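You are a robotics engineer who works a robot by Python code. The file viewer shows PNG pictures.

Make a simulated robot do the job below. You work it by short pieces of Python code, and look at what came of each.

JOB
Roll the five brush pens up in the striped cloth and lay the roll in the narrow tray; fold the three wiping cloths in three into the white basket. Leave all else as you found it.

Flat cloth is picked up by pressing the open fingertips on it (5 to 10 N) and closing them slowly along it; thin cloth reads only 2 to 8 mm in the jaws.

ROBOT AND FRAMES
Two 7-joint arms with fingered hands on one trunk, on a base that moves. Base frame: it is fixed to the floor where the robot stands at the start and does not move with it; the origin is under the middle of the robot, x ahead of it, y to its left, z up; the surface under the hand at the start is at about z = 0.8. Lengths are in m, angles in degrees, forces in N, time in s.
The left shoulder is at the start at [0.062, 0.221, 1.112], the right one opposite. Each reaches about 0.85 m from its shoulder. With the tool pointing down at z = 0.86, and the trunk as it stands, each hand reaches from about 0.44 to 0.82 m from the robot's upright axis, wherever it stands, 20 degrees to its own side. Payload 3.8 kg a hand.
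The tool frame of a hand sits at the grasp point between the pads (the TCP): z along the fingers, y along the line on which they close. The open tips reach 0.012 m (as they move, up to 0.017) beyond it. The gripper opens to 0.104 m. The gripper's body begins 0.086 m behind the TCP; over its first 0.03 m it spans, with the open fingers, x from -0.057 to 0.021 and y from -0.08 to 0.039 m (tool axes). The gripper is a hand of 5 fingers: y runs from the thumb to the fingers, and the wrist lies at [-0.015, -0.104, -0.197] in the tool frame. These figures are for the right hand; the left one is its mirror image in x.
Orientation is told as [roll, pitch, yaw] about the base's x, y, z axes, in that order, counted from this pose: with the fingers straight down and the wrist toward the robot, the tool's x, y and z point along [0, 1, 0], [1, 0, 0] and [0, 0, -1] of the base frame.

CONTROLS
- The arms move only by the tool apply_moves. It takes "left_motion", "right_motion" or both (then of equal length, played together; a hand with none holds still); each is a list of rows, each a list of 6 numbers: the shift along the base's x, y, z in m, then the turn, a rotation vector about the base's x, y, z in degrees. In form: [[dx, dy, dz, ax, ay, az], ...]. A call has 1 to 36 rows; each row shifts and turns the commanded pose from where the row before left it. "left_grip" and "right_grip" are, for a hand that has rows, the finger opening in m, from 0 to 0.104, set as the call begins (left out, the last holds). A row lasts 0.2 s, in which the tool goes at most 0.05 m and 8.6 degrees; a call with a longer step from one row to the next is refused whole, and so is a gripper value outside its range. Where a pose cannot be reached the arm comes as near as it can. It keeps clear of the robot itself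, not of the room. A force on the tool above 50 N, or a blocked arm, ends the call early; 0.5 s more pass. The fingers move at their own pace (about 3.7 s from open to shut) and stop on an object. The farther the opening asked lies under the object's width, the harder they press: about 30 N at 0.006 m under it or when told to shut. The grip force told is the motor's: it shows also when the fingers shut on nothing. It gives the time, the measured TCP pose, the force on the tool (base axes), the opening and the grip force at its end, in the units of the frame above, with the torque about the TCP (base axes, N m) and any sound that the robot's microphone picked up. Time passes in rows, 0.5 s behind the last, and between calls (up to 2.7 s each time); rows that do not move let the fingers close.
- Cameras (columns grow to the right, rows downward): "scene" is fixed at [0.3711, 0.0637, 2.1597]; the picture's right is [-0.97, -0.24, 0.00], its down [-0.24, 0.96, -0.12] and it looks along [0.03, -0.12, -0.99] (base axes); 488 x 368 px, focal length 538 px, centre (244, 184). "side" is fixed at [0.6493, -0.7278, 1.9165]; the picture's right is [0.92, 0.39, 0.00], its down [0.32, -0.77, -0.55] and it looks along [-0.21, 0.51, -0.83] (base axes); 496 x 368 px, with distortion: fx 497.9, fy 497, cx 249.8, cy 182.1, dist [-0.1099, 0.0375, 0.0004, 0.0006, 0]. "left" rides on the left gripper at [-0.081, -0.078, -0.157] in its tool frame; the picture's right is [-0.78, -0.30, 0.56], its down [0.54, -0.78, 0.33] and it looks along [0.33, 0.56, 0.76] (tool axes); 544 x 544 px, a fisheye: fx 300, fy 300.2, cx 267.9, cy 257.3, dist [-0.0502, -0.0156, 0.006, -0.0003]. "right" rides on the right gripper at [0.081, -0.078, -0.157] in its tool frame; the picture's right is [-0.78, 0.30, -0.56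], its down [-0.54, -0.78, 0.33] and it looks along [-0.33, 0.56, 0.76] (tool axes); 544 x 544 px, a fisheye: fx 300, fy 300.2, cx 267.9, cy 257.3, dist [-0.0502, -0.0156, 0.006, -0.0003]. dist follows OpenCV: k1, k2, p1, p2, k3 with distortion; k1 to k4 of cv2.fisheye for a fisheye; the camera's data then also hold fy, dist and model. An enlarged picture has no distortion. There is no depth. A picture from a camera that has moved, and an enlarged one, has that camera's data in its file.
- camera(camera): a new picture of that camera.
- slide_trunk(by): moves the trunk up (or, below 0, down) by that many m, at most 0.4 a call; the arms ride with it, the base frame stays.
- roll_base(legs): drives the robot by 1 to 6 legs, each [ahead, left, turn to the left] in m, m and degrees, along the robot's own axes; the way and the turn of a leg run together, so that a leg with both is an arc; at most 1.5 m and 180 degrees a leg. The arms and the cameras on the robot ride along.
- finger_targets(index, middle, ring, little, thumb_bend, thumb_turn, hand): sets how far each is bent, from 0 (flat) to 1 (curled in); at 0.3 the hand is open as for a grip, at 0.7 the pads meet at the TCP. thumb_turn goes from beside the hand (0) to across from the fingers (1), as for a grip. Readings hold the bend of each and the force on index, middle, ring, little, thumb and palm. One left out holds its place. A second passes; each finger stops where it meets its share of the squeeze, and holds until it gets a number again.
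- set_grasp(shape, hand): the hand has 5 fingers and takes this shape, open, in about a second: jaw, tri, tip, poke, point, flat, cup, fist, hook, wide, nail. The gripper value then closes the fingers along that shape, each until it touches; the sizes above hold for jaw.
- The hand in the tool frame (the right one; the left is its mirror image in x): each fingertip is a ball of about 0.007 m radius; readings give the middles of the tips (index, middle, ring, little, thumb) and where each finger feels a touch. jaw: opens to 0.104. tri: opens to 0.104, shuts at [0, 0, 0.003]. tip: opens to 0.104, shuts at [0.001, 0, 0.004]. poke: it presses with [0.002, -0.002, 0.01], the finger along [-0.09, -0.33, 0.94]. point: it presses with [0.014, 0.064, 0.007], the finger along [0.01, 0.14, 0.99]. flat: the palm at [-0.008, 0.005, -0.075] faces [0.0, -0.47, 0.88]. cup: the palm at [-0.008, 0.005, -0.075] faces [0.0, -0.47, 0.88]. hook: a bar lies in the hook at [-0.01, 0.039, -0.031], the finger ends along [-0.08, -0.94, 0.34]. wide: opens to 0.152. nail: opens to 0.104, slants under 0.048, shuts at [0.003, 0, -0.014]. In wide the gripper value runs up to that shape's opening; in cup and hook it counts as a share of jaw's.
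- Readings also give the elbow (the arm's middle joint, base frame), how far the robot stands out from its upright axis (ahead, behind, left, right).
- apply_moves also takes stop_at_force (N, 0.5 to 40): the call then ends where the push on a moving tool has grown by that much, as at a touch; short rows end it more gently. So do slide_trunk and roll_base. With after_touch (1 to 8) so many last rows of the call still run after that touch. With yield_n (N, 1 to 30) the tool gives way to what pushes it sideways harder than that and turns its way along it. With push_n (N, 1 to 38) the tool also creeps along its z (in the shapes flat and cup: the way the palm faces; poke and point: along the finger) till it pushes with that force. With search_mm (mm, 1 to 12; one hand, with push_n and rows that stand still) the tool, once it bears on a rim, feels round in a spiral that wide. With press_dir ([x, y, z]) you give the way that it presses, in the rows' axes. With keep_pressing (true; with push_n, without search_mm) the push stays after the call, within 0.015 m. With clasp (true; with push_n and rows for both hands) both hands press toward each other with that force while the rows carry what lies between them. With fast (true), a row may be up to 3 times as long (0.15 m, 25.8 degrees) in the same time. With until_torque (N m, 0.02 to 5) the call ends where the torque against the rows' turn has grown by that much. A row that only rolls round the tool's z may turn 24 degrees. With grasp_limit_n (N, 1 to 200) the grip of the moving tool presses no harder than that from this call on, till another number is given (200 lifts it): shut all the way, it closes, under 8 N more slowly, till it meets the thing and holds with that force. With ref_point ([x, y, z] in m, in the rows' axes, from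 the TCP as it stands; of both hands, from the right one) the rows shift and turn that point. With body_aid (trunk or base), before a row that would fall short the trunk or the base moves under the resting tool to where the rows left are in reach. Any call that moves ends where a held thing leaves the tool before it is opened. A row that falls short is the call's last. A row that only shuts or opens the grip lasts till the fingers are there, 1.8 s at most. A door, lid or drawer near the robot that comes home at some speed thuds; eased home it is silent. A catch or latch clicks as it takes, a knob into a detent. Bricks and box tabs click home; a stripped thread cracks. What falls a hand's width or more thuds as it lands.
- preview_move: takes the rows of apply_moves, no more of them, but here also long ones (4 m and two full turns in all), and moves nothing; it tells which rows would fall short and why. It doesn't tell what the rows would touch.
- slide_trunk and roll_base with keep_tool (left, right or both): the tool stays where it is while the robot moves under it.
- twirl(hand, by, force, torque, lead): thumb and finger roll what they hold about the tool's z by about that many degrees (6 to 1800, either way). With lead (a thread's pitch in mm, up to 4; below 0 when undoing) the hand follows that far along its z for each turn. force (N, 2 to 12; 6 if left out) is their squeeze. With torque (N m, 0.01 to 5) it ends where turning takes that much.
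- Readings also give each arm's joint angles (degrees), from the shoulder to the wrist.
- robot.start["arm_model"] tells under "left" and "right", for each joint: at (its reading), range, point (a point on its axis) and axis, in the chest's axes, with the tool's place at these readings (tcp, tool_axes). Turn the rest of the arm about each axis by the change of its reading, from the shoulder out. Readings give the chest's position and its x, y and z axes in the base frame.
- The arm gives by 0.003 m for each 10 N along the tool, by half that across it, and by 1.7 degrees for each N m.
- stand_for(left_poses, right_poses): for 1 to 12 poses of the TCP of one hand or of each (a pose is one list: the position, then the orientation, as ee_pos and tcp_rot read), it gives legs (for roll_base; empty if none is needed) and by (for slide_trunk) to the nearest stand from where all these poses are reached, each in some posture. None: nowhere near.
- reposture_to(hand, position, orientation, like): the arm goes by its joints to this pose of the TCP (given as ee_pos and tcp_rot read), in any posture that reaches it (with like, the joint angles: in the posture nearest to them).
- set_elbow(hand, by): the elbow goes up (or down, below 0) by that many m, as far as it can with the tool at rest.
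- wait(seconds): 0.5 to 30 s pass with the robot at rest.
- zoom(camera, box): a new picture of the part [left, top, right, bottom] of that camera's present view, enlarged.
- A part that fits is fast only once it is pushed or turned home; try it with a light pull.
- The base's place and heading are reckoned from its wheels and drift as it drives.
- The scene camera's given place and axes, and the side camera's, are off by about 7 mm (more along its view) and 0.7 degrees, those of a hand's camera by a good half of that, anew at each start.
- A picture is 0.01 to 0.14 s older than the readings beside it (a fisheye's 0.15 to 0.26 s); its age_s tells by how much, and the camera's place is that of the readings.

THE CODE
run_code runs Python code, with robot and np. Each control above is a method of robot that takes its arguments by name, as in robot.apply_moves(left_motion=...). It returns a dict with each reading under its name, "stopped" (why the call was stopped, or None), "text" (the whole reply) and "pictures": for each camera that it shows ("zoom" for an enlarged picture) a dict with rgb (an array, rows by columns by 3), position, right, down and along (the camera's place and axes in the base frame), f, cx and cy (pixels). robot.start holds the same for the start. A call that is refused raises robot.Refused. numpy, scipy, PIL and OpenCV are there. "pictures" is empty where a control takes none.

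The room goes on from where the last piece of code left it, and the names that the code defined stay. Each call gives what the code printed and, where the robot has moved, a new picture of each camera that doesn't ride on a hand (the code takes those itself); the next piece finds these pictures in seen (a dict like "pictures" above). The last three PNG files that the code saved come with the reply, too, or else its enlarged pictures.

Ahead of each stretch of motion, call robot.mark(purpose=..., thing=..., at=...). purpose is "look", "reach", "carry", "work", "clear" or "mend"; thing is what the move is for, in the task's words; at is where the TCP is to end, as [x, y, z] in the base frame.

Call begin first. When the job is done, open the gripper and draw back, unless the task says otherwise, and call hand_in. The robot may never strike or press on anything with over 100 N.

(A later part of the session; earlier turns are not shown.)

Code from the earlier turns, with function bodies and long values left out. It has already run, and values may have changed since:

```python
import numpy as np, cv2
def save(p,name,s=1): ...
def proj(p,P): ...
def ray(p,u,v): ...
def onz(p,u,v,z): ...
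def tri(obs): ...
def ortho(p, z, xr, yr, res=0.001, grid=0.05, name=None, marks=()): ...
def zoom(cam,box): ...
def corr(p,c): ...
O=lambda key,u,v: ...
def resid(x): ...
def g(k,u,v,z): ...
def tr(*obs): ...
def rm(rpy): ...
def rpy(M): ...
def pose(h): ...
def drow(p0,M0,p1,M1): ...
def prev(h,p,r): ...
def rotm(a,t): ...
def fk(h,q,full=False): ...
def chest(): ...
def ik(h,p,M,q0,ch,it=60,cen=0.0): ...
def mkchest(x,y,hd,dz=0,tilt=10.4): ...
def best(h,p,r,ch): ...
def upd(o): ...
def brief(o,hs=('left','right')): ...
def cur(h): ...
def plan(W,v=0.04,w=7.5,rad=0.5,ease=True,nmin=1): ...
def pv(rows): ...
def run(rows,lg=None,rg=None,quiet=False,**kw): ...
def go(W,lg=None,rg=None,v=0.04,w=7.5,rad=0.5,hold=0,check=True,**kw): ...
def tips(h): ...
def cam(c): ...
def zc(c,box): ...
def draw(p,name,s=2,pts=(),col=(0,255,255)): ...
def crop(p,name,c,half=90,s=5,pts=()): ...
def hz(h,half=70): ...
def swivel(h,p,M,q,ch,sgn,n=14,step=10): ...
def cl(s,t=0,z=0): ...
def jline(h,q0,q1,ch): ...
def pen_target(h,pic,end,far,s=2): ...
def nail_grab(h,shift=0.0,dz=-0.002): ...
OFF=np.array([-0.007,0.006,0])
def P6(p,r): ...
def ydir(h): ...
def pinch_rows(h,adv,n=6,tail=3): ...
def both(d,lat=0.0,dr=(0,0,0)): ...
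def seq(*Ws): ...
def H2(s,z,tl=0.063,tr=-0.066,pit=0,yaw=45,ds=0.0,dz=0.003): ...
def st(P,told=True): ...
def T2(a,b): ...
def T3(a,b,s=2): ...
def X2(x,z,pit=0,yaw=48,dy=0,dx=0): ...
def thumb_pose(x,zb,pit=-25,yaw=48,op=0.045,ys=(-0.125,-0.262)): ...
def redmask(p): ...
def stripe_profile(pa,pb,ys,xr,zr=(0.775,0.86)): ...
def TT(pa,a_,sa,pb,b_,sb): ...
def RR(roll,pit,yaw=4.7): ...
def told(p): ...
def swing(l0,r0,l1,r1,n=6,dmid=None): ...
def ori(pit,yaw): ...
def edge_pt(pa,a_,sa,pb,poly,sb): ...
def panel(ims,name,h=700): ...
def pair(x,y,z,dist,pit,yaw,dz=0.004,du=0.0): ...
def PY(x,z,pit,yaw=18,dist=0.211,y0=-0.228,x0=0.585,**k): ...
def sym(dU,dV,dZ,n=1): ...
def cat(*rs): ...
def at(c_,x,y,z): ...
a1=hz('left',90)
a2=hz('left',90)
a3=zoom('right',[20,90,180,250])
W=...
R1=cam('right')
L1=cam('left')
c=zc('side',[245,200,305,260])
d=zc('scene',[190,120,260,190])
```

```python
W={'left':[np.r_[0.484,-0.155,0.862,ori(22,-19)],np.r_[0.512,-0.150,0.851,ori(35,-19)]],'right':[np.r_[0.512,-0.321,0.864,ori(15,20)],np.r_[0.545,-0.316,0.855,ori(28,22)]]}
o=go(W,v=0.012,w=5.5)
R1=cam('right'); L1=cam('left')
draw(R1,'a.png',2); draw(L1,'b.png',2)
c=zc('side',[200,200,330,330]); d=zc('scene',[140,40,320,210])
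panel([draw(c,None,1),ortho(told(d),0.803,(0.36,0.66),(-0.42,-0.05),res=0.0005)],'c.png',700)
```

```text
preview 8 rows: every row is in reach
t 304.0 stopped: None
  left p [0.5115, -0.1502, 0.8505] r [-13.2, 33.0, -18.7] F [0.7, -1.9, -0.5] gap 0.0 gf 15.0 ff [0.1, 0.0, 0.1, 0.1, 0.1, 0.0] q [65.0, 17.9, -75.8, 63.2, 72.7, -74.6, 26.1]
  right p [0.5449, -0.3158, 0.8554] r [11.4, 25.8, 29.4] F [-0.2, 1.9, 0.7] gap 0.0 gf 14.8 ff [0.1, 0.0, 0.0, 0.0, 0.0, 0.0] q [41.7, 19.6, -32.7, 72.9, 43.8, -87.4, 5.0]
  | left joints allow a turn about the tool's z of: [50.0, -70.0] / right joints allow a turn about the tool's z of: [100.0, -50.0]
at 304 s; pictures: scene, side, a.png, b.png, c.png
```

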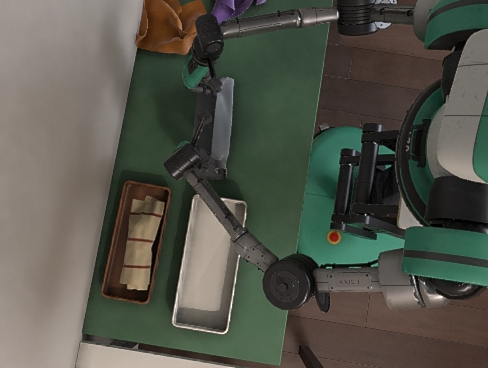

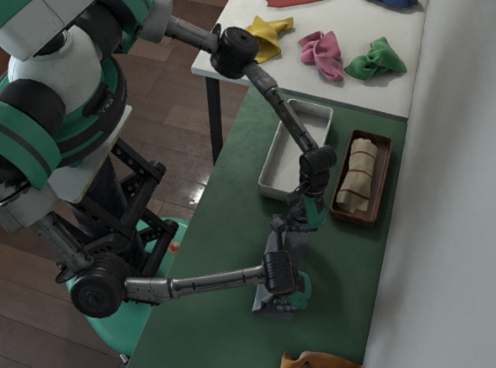

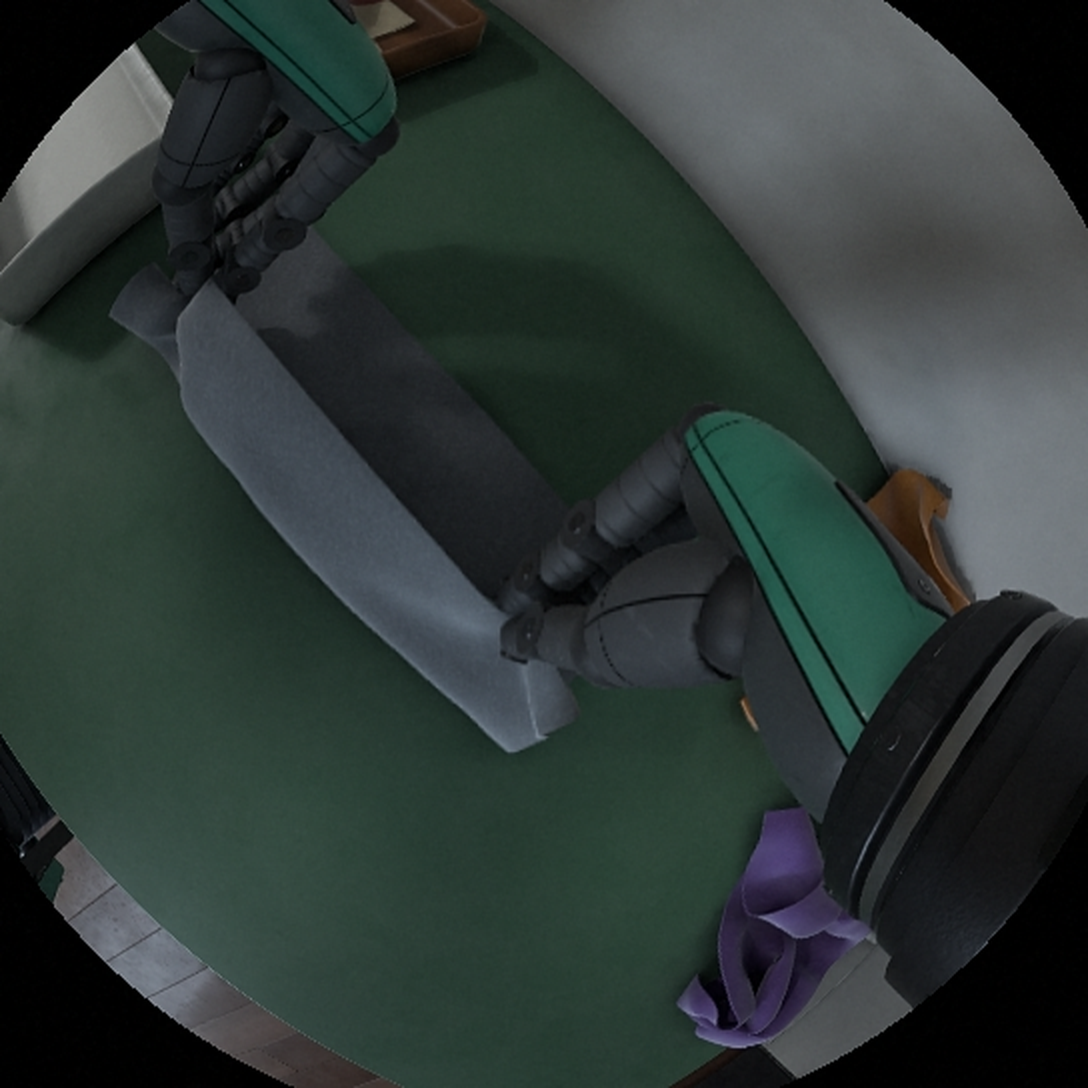

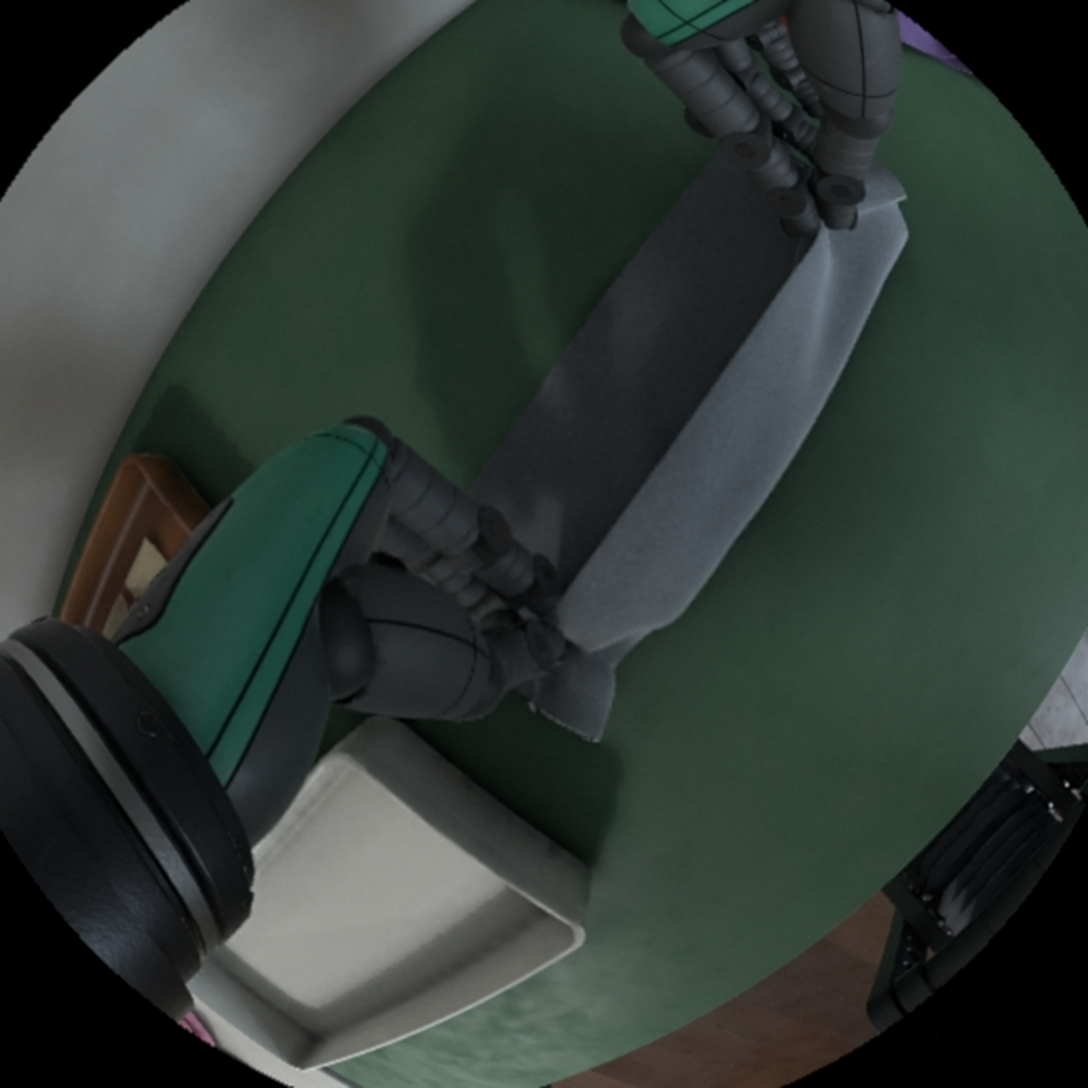

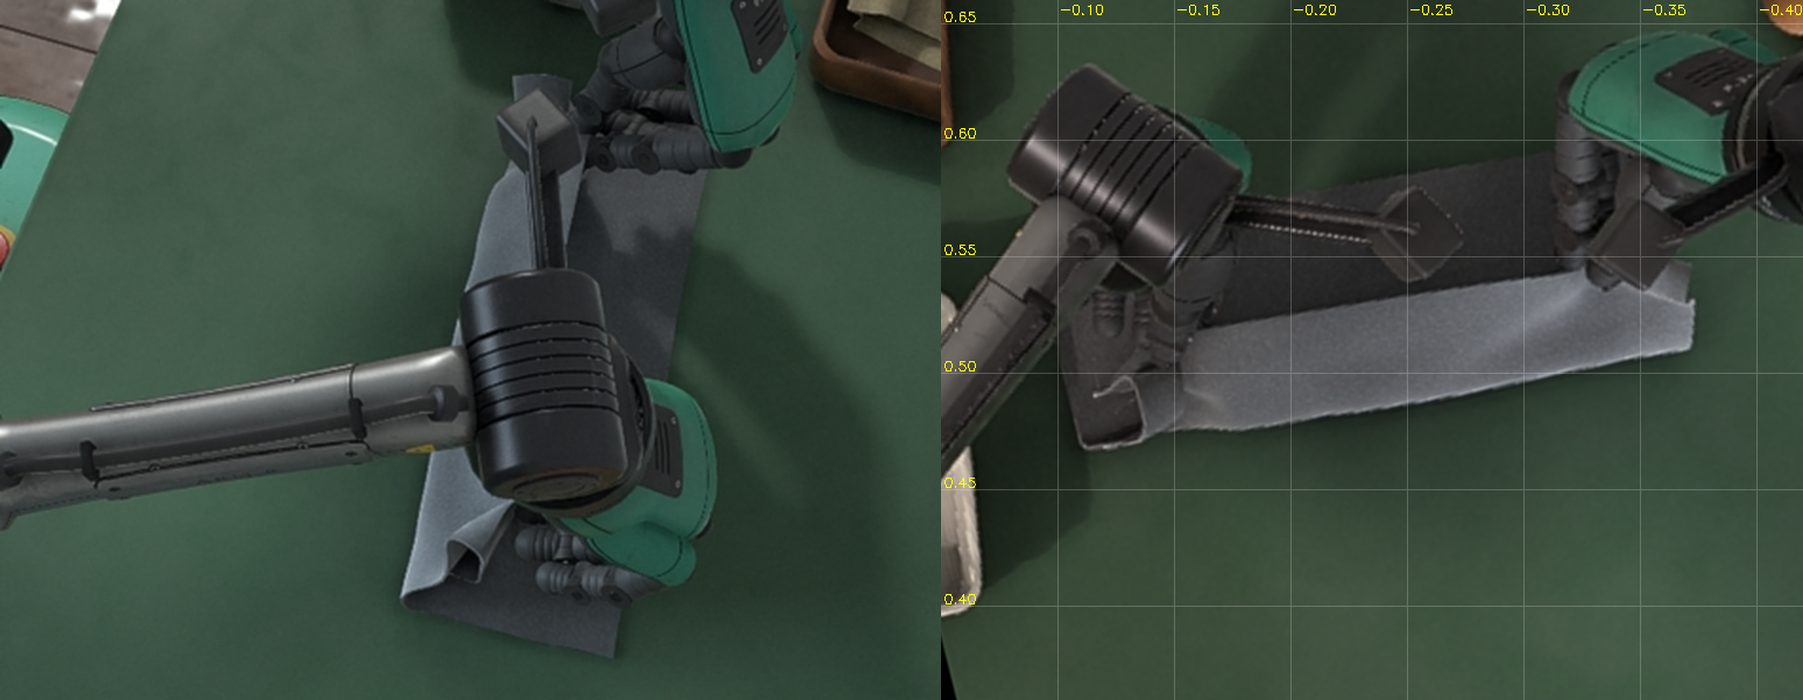

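```python
robot.mark(purpose='work',thing='grey wiping cloth',at=[0.583,-0.308,0.827])
W={'left':[np.r_[0.540,-0.148,0.842,ori(30,-19)],np.r_[0.557,-0.146,0.829,ori(25,-19)]],'right':[np.r_[0.569,-0.311,0.843,ori(26,22)],np.r_[0.584,-0.308,0.825,ori(25,22)]]}
o=go(W,v=0.012,w=5.5)
R1=cam('right'); L1=cam('left')
draw(R1,'a.png',2); draw(L1,'b.png',2)
c=zc('side',[220,200,350,330]); d=zc('scene',[140,40,320,210])
panel([draw(c,None,1),ortho(told(d),0.808,(0.40,0.70),(-0.42,-0.05),res=0.0005)],'c.png',700)
```

```text
preview 6 rows: every row is in reach
t 305.7 stopped: None
  left p [0.5571, -0.1461, 0.8287] r [-8.7, 23.5, -16.2] F [0.7, -0.6, -0.8] gap 0.0 gf 15.2 ff [0.0, 0.1, 0.0, 0.0, 0.0, 0.0] q [64.4, 15.6, -76.5, 58.1, 65.8, -64.6, 24.4]
  right p [0.5849, -0.309, 0.8253] r [9.9, 23.4, 28.8] F [0.0, 0.7, 0.4] gap 0.0 gf 15.1 ff [0.0, 0.0, 0.0, 0.0, 0.0, 0.1] q [46.8, 14.3, -34.0, 57.4, 41.7, -78.3, -0.9]
  | left joints allow a turn about the tool's z of: [40.0, -60.0] / right joints allow a turn about the tool's z of: [80.0, -30.0]
at 306 s; pictures: scene, side, a.png, b.png, c.png
```

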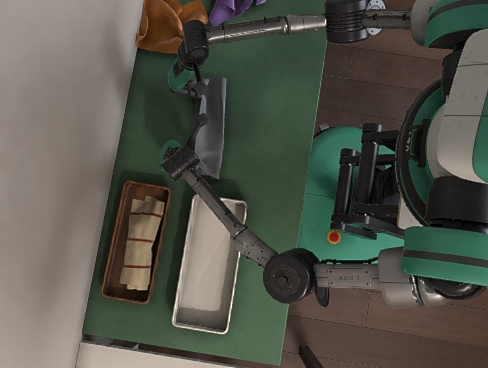

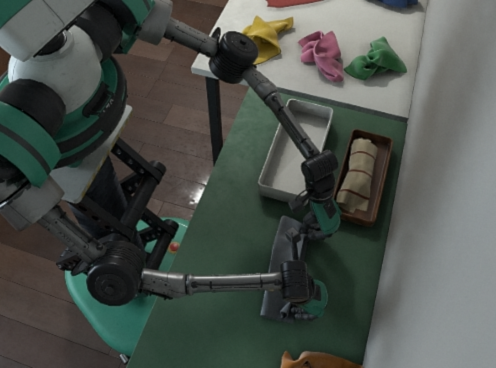

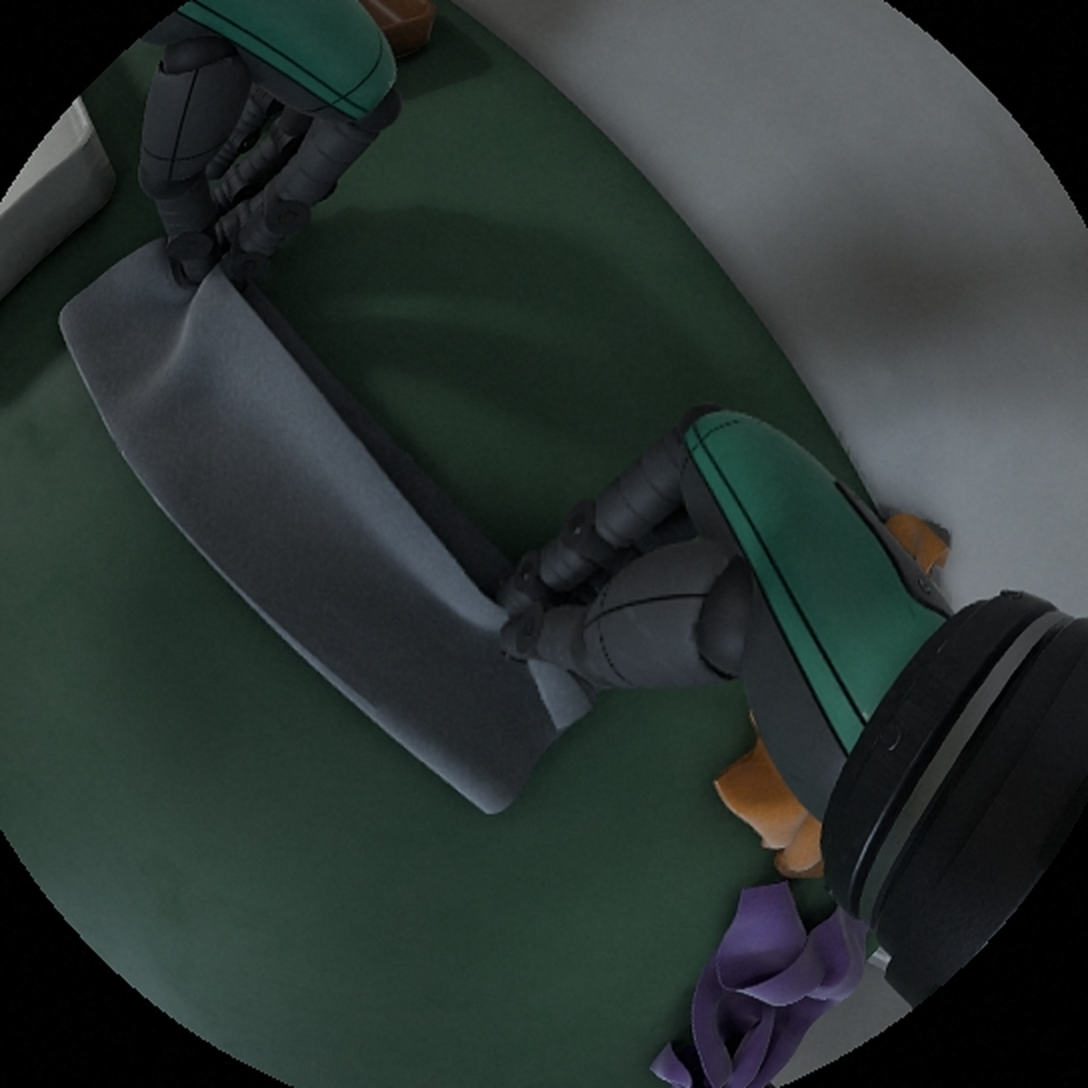

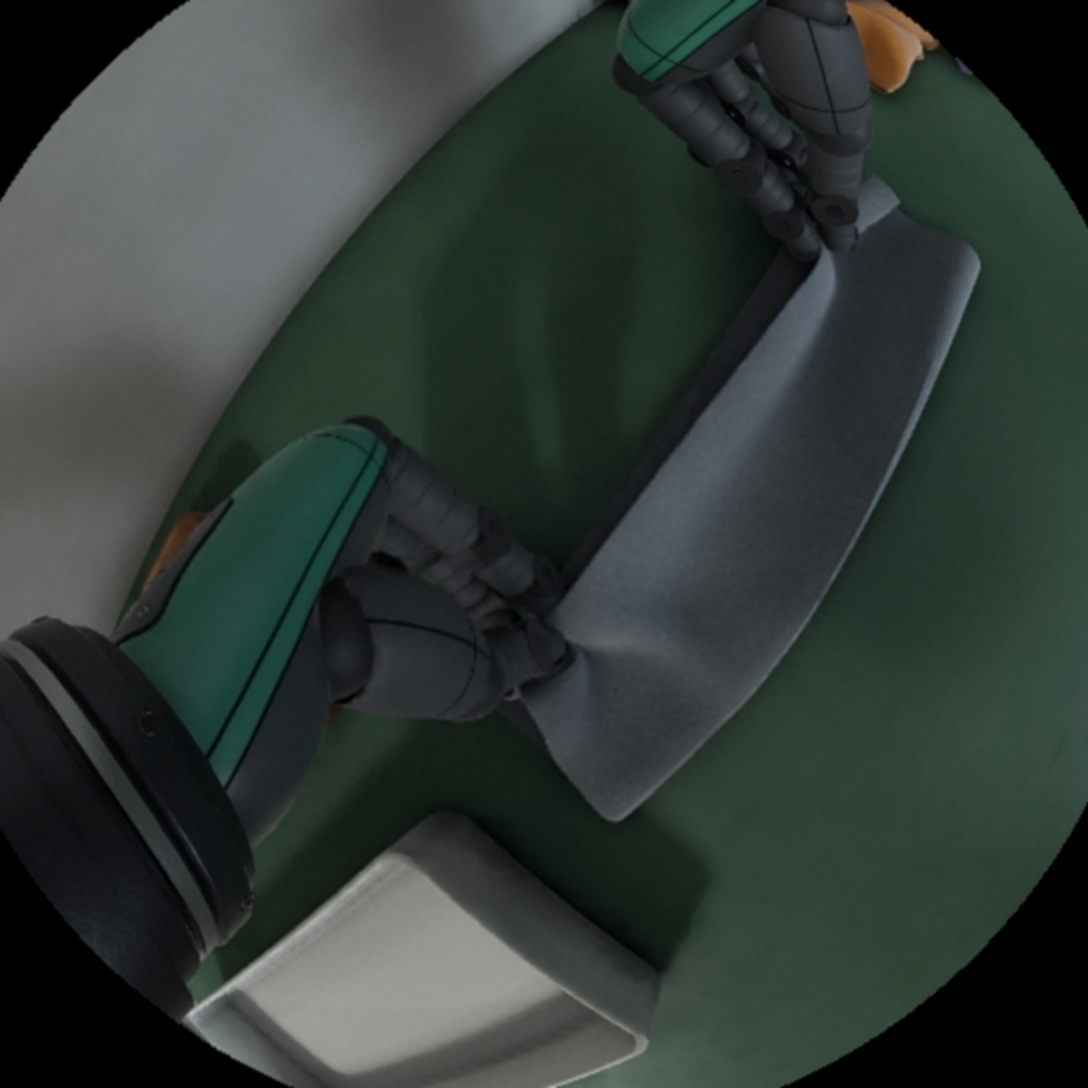

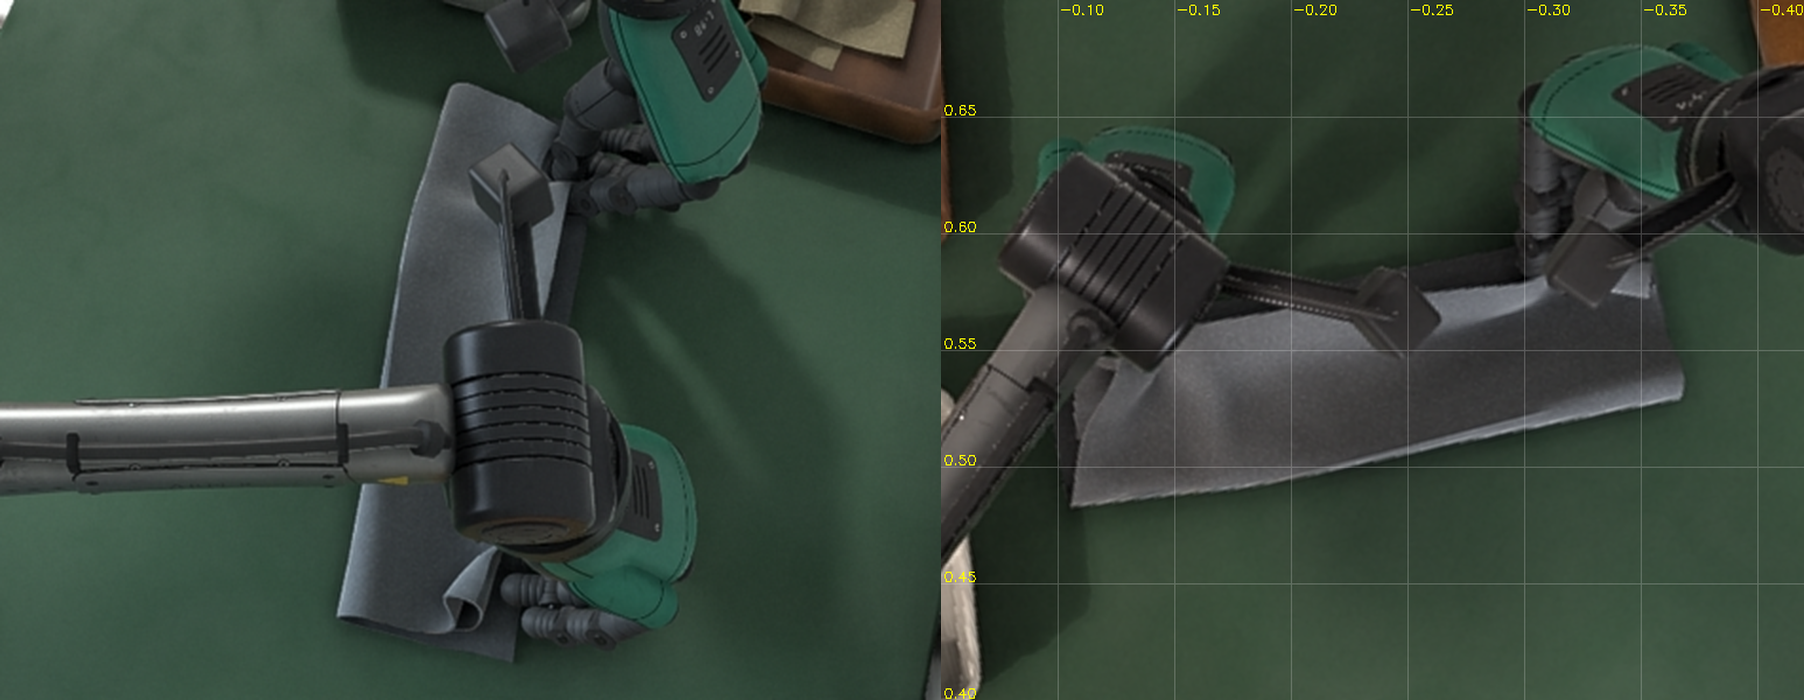

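```python
robot.mark(purpose='clear',thing='grey wiping cloth',at=[0.60,-0.31,0.865])
o=run(cat(sym(0.004,0,0.001,2),sym(0.005,0,0.003),sym(0.005,0,0.008),sym(0.003,0,0.014),sym(0.0,0,0.012)),lg=0.03,rg=0.03)
robot.mark(purpose='reach',thing='grey wiping cloth',at=[0.55,-0.316,0.86])
def ends(cx,cy,z,hd,half=0.087,back=0.008,yaw=90,tilt=0,dz=0.004):
    u=np.array([np.cos(np.radians(hd)),np.sin(np.radians(hd)),0]); v=np.array([-u[1],u[0],0]); c_=np.array([cx,cy,z])-u*back
    return {'left':np.r_[c_+v*half+[0,0,dz],0,tilt,hd-yaw],'right':np.r_[c_-v*half,0,tilt,hd+yaw]}
W=seq(ends(0.543,-0.23,0.865,9))
o=go(W,lg=0.05,rg=0.05,v=0.02,w=8)
R1=cam('right'); L1=cam('left')
draw(R1,'a.png',2,pts=[t*[1,1,0]+[0,0,0.806] for t in tips('right')]); draw(L1,'b.png',2,pts=[t*[1,1,0]+[0,0,0.81] for t in tips('left')])
c=zc('side',[220,200,350,330]); d=zc('scene',[140,40,320,210])
panel([draw(c,None,1),ortho(told(d),0.808,(0.40,0.70),(-0.42,-0.05),res=0.0005)],'c.png',700)
```

```text
t 307.7 stopped: None
  left p [0.578, -0.1441, 0.8683] r [-8.6, 23.4, -16.1] F [0.7, 0.0, -0.7] gap 0.0285 gf 0.0 ff [0.0, 0.1, 0.0, 0.0, 0.0, 0.1] q [69.2, 14.1, -76.3, 55.0, 69.3, -67.6, 22.4]
  right p [0.6054, -0.3068, 0.8633] r [9.8, 23.2, 28.3] F [-0.2, 0.2, 0.4] gap 0.0312 gf 0.0 ff [0.0, 0.0, 0.0, 0.1, 0.1, 0.1] q [52.0, 13.1, -33.3, 54.7, 42.0, -81.4, -1.1]
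  | left joints allow a turn about the tool's z of: [40.0, -60.0] / right joints allow a turn about the tool's z of: [70.0, -30.0]
preview 11 rows: every row is in reach
t 310.5 stopped: None
  left p [0.5212, -0.1453, 0.8689] r [0.2, -0.3, -81.1] F [0.5, 0.0, -0.7] gap 0.0472 gf 0.3 ff [0.0, 0.0, 0.0, 0.0, 0.0, 0.1] q [59.3, 29.2, -70.0, 75.2, 90.7, -59.3, -53.2]
  right p [0.5485, -0.3178, 0.8653] r [0.1, -0.1, 99.1] F [-0.3, 0.5, 0.5] gap 0.0484 gf 0.1 ff [0.0, 0.0, 0.0, 0.0, 0.1, 0.0] q [43.2, 22.7, -31.1, 66.6, 72.3, -87.0, -77.0]
  | left joints allow a turn about the tool's z of: [60.0, -200.0] / right joints allow a turn about the tool's z of: [240.0, -50.0]
at 310 s; pictures: scene, side, a.png, b.png, c.png
```

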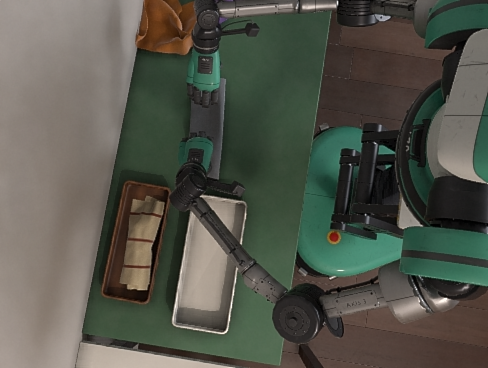

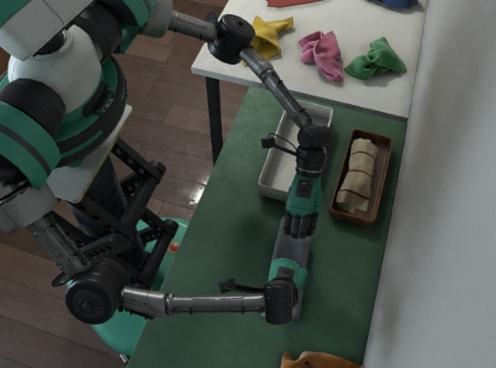

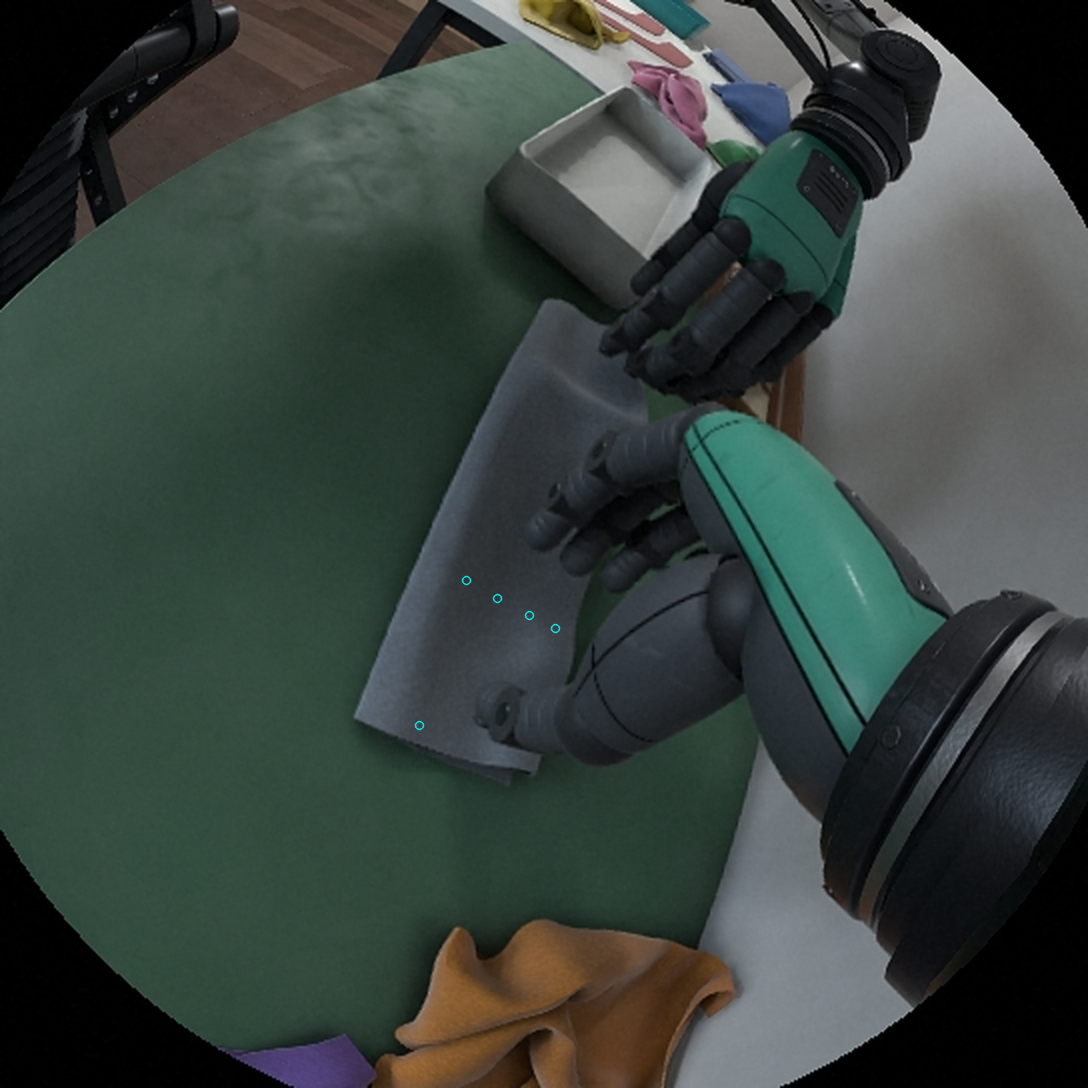

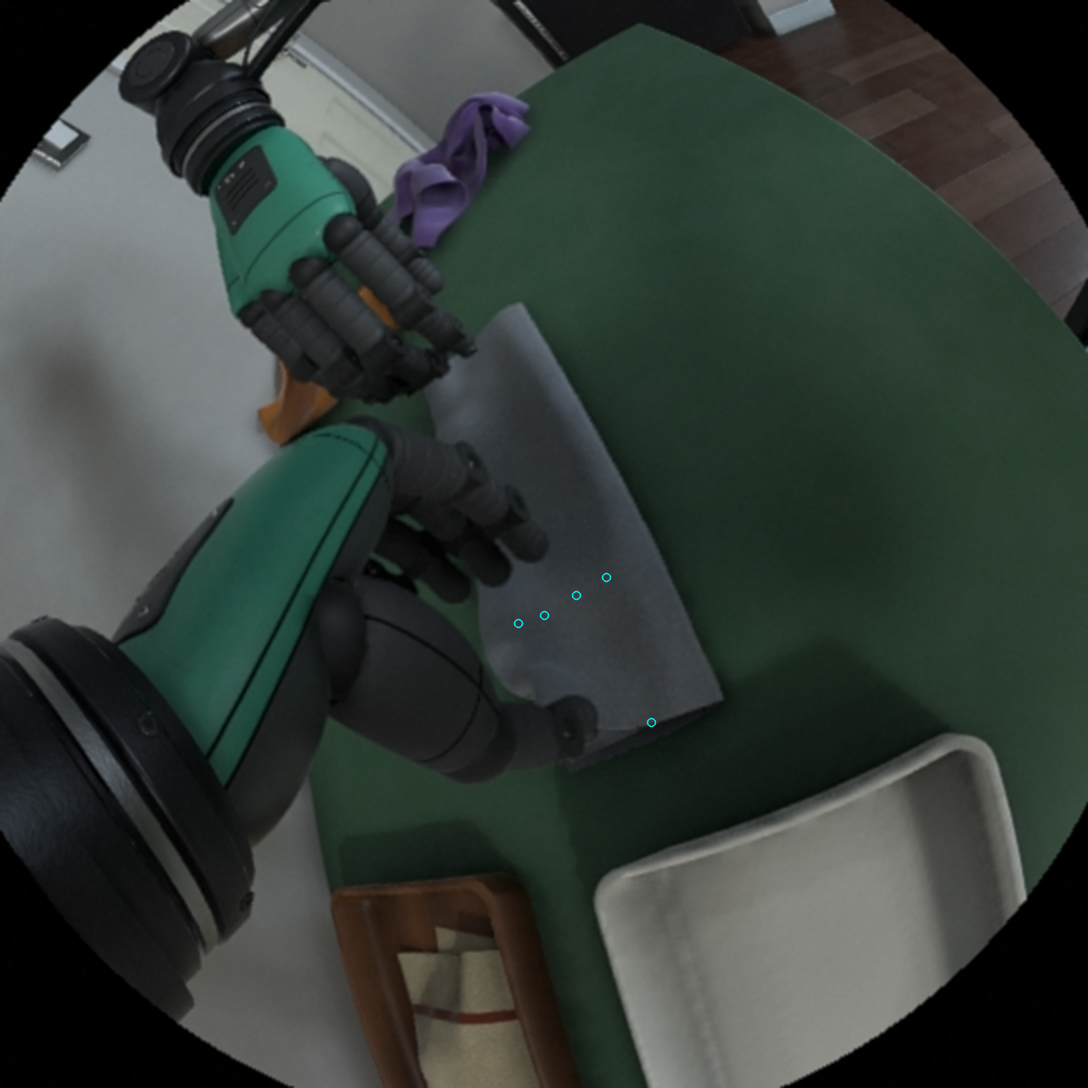

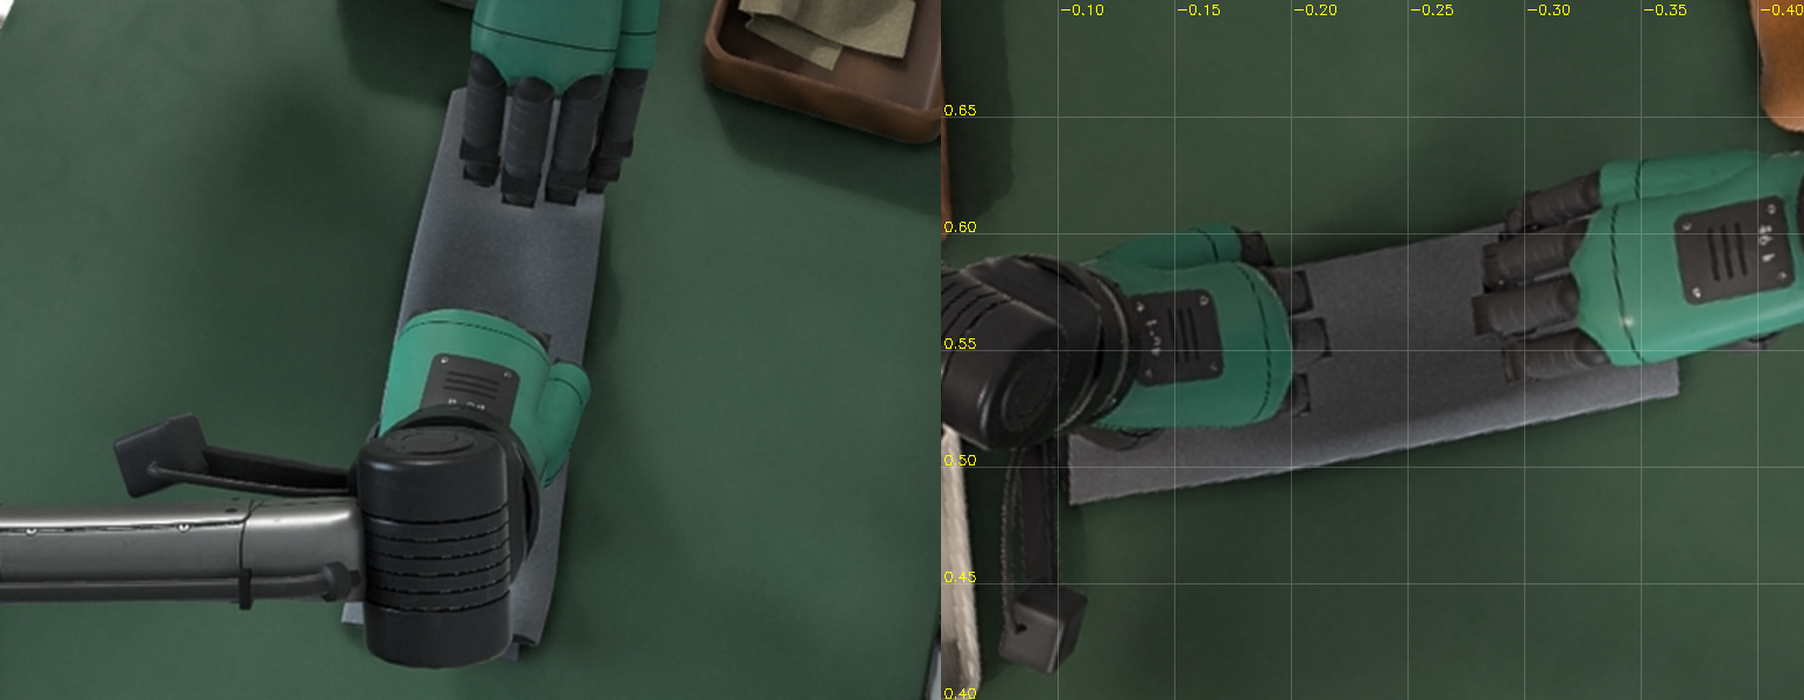

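```python
print('left end',[np.round(onz(L1,u/2,v/2,0.811),4) for u,v in [(723,699),(620,731),(572,770)]])
print('right end',[np.round(onz(R1,u/2,v/2,0.807),4) for u,v in [(355,717),(440,748),(538,768),(510,783)]])
l,r=cur('left'),cur('right')
robot.mark(purpose='reach',thing='grey wiping cloth',at=[0.556,-0.308,0.815])
Lt=at(l,0.530,-0.160,0.826); Rt=at(r,0.556,-0.308,0.822)
o=go({'left':[Lt],'right':[Rt]},v=0.014)
a1,a2=hz('left',100),hz('right',100)
panel([draw(a1,None,1),draw(a2,None,1)],'a.png',700); print(tips('left'),tips('right'))
```

```text
left end [array([ 0.4859, -0.1122,  0.811 ]), array([ 0.5295, -0.1128,  0.811 ]), array([ 0.5542, -0.1022,  0.811 ])]
right end [array([ 0.5299, -0.3638,  0.807 ]), array([ 0.5649, -0.3542,  0.807 ]), array([ 0.6082, -0.3377,  0.807 ]), array([ 0.5995, -0.3503,  0.807 ])]
preview 5 rows: every row is in reach
t 311.9 stopped: None
  left p [0.5306, -0.1605, 0.8256] r [0.1, -0.3, -81.0] F [0.4, 0.0, -0.5] gap 0.0472 gf 0.1 ff [0.1, 0.1, 0.0, 0.0, 0.0, 0.0] q [57.0, 22.8, -70.3, 65.1, 90.2, -56.7, -58.7]
  right p [0.5557, -0.3072, 0.8226] r [0.1, -0.2, 99.1] F [-0.4, 0.6, 0.6] gap 0.0484 gf 0.1 ff [0.1, 0.0, 0.1, 0.1, 0.0, 0.0] q [44.2, 18.6, -32.6, 56.7, 70.8, -82.5, -82.9]
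  | left joints allow a turn about the tool's z of: [40.0, -180.0] / right joints allow a turn about the tool's z of: [210.0, -30.0]
[[ 0.5301 -0.1926  0.8223]
 [ 0.5458 -0.1906  0.822 ]
 [ 0.5634 -0.1877  0.826 ]
 [ 0.5774 -0.1885  0.8381]
 [ 0.5257 -0.1282  0.8222]] [[ 0.545  -0.2768  0.818 ]
 [ 0.5611 -0.2739  0.818 ]
 [ 0.5777 -0.2702  0.8226]
 [ 0.5921 -0.2669  0.8348]
 [ 0.5603 -0.3404  0.8201]]
at 312 s; pictures: scene, side, a.png
```

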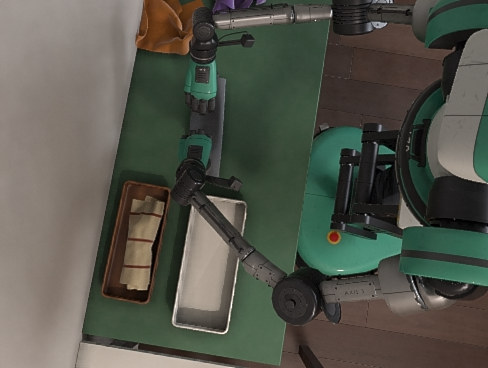

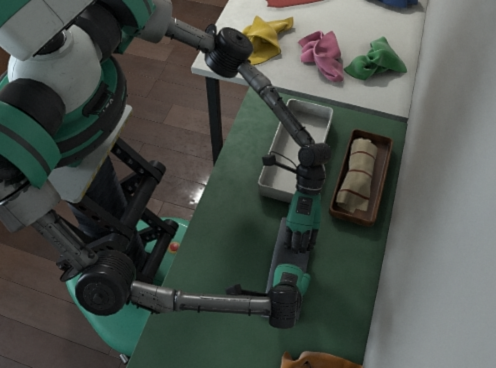

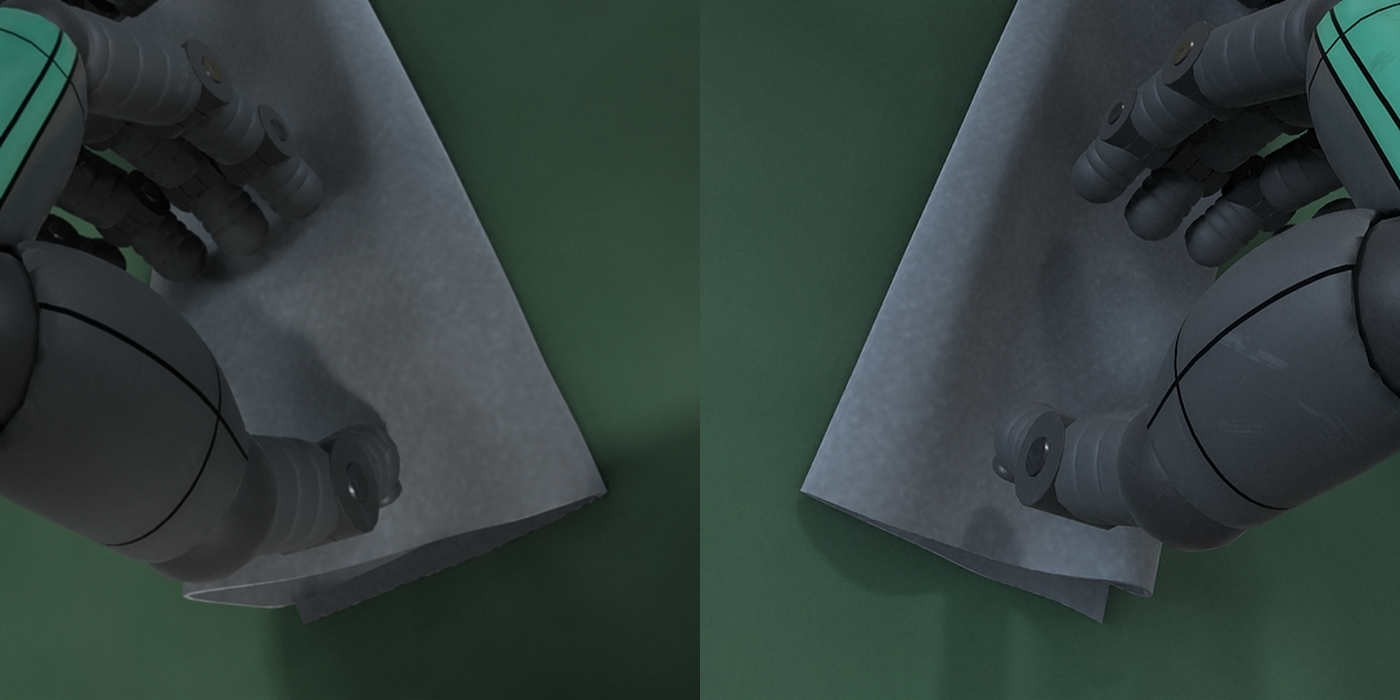

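```python
yl,yr=ydir('left'),ydir('right')
o=run({'left':[list(-yl*0.004+[0,0,-0.004])+[0,0,0],list(-yl*0.002+[0,0,-0.004])+[0,0,0],[0,0,-0.002,0,0,0]],'right':[list(-yr*0.004+[0,0,-0.005])+[0,0,0],list(-yr*0.002+[0,0,-0.004])+[0,0,0],[0,0,-0.002,0,0,0]]},lg=0.044,rg=0.044)
o=run({'left':[[0]*6]*4,'right':[[0]*6]*4},push_n=7)
o=run({'left':pinch_rows('left',0.019,8,2),'right':pinch_rows('right',0.019,8,2)},lg=0.0,rg=0.0,push_n=7,grasp_limit_n=18)
a1,a2=hz('left',110),hz('right',110)
panel([draw(a1,None,1),draw(a2,None,1)],'a.png',700)
c=zc('side',[230,200,350,330]); draw(c,'b.png',2)
```

```text
t 313.2 stopped: None
  left p [0.5297, -0.1542, 0.8164] r [0.2, -0.3, -81.0] F [0.5, 0.0, 0.3] gap 0.0433 gf 0.2 ff [0.0, 0.0, 0.1, 0.1, 0.1, 0.1] q [56.1, 23.0, -70.0, 64.1, 90.4, -56.3, -60.3]
  right p [0.5562, -0.3137, 0.8119] r [0.1, -0.2, 99.1] F [-0.2, 0.1, 0.9] gap 0.0441 gf 0.0 ff [0.0, 0.0, 0.0, 0.0, 0.0, 0.1] q [44.2, 18.4, -32.4, 54.3, 70.9, -81.7, -85.1]
  | left joints allow a turn about the tool's z of: [40.0, -180.0] / right joints allow a turn about the tool's z of: [210.0, -30.0]
t 314.5 stopped: None
  left p [0.5295, -0.1547, 0.8152] r [0.3, -0.5, -81.0] F [0.3, 0.3, 7.3] gap 0.0452 gf 0.2 ff [0.0, 0.0, 0.0, 0.0, 0.0, 0.0] q [55.9, 22.7, -69.8, 63.7, 90.5, -56.1, -60.9]
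  right p [0.5563, -0.313, 0.8112] r [-0.1, -0.1, 99.1] F [-0.9, 1.5, 6.2] gap 0.0433 gf 0.2 ff [0.0, 0.1, 0.1, 0.0, 0.0, 0.1] q [44.3, 18.3, -32.5, 53.9, 70.8, -81.4, -85.3]
  | left joints allow a turn about the tool's z of: [30.0, -180.0] / right joints allow a turn about the tool's z of: [210.0, -20.0]
t 317.0 stopped: None
  left p [0.5334, -0.1728, 0.8163] r [0.4, -0.4, -81.0] F [1.1, 0.4, 6.2] gap 0.0 gf 18.1 ff [0.0, 0.0, 0.1, 0.1, 0.1, 0.1] q [56.6, 19.9, -70.2, 61.9, 89.3, -55.8, -59.5]
  right p [0.554, -0.2943, 0.8103] r [-0.2, -0.1, 99.2] F [0.3, -0.1, 5.1] gap 0.0055 gf 18.1 ff [0.1, 0.0, 0.0, 0.1, 0.0, 0.0] q [44.2, 16.7, -33.2, 54.4, 69.9, -80.5, -83.8]
  | left joints allow a turn about the tool's z of: [30.0, -170.0] / right joints allow a turn about the tool's z of: [210.0, -30.0]
at 317 s; pictures: scene, side, a.png, b.png
```

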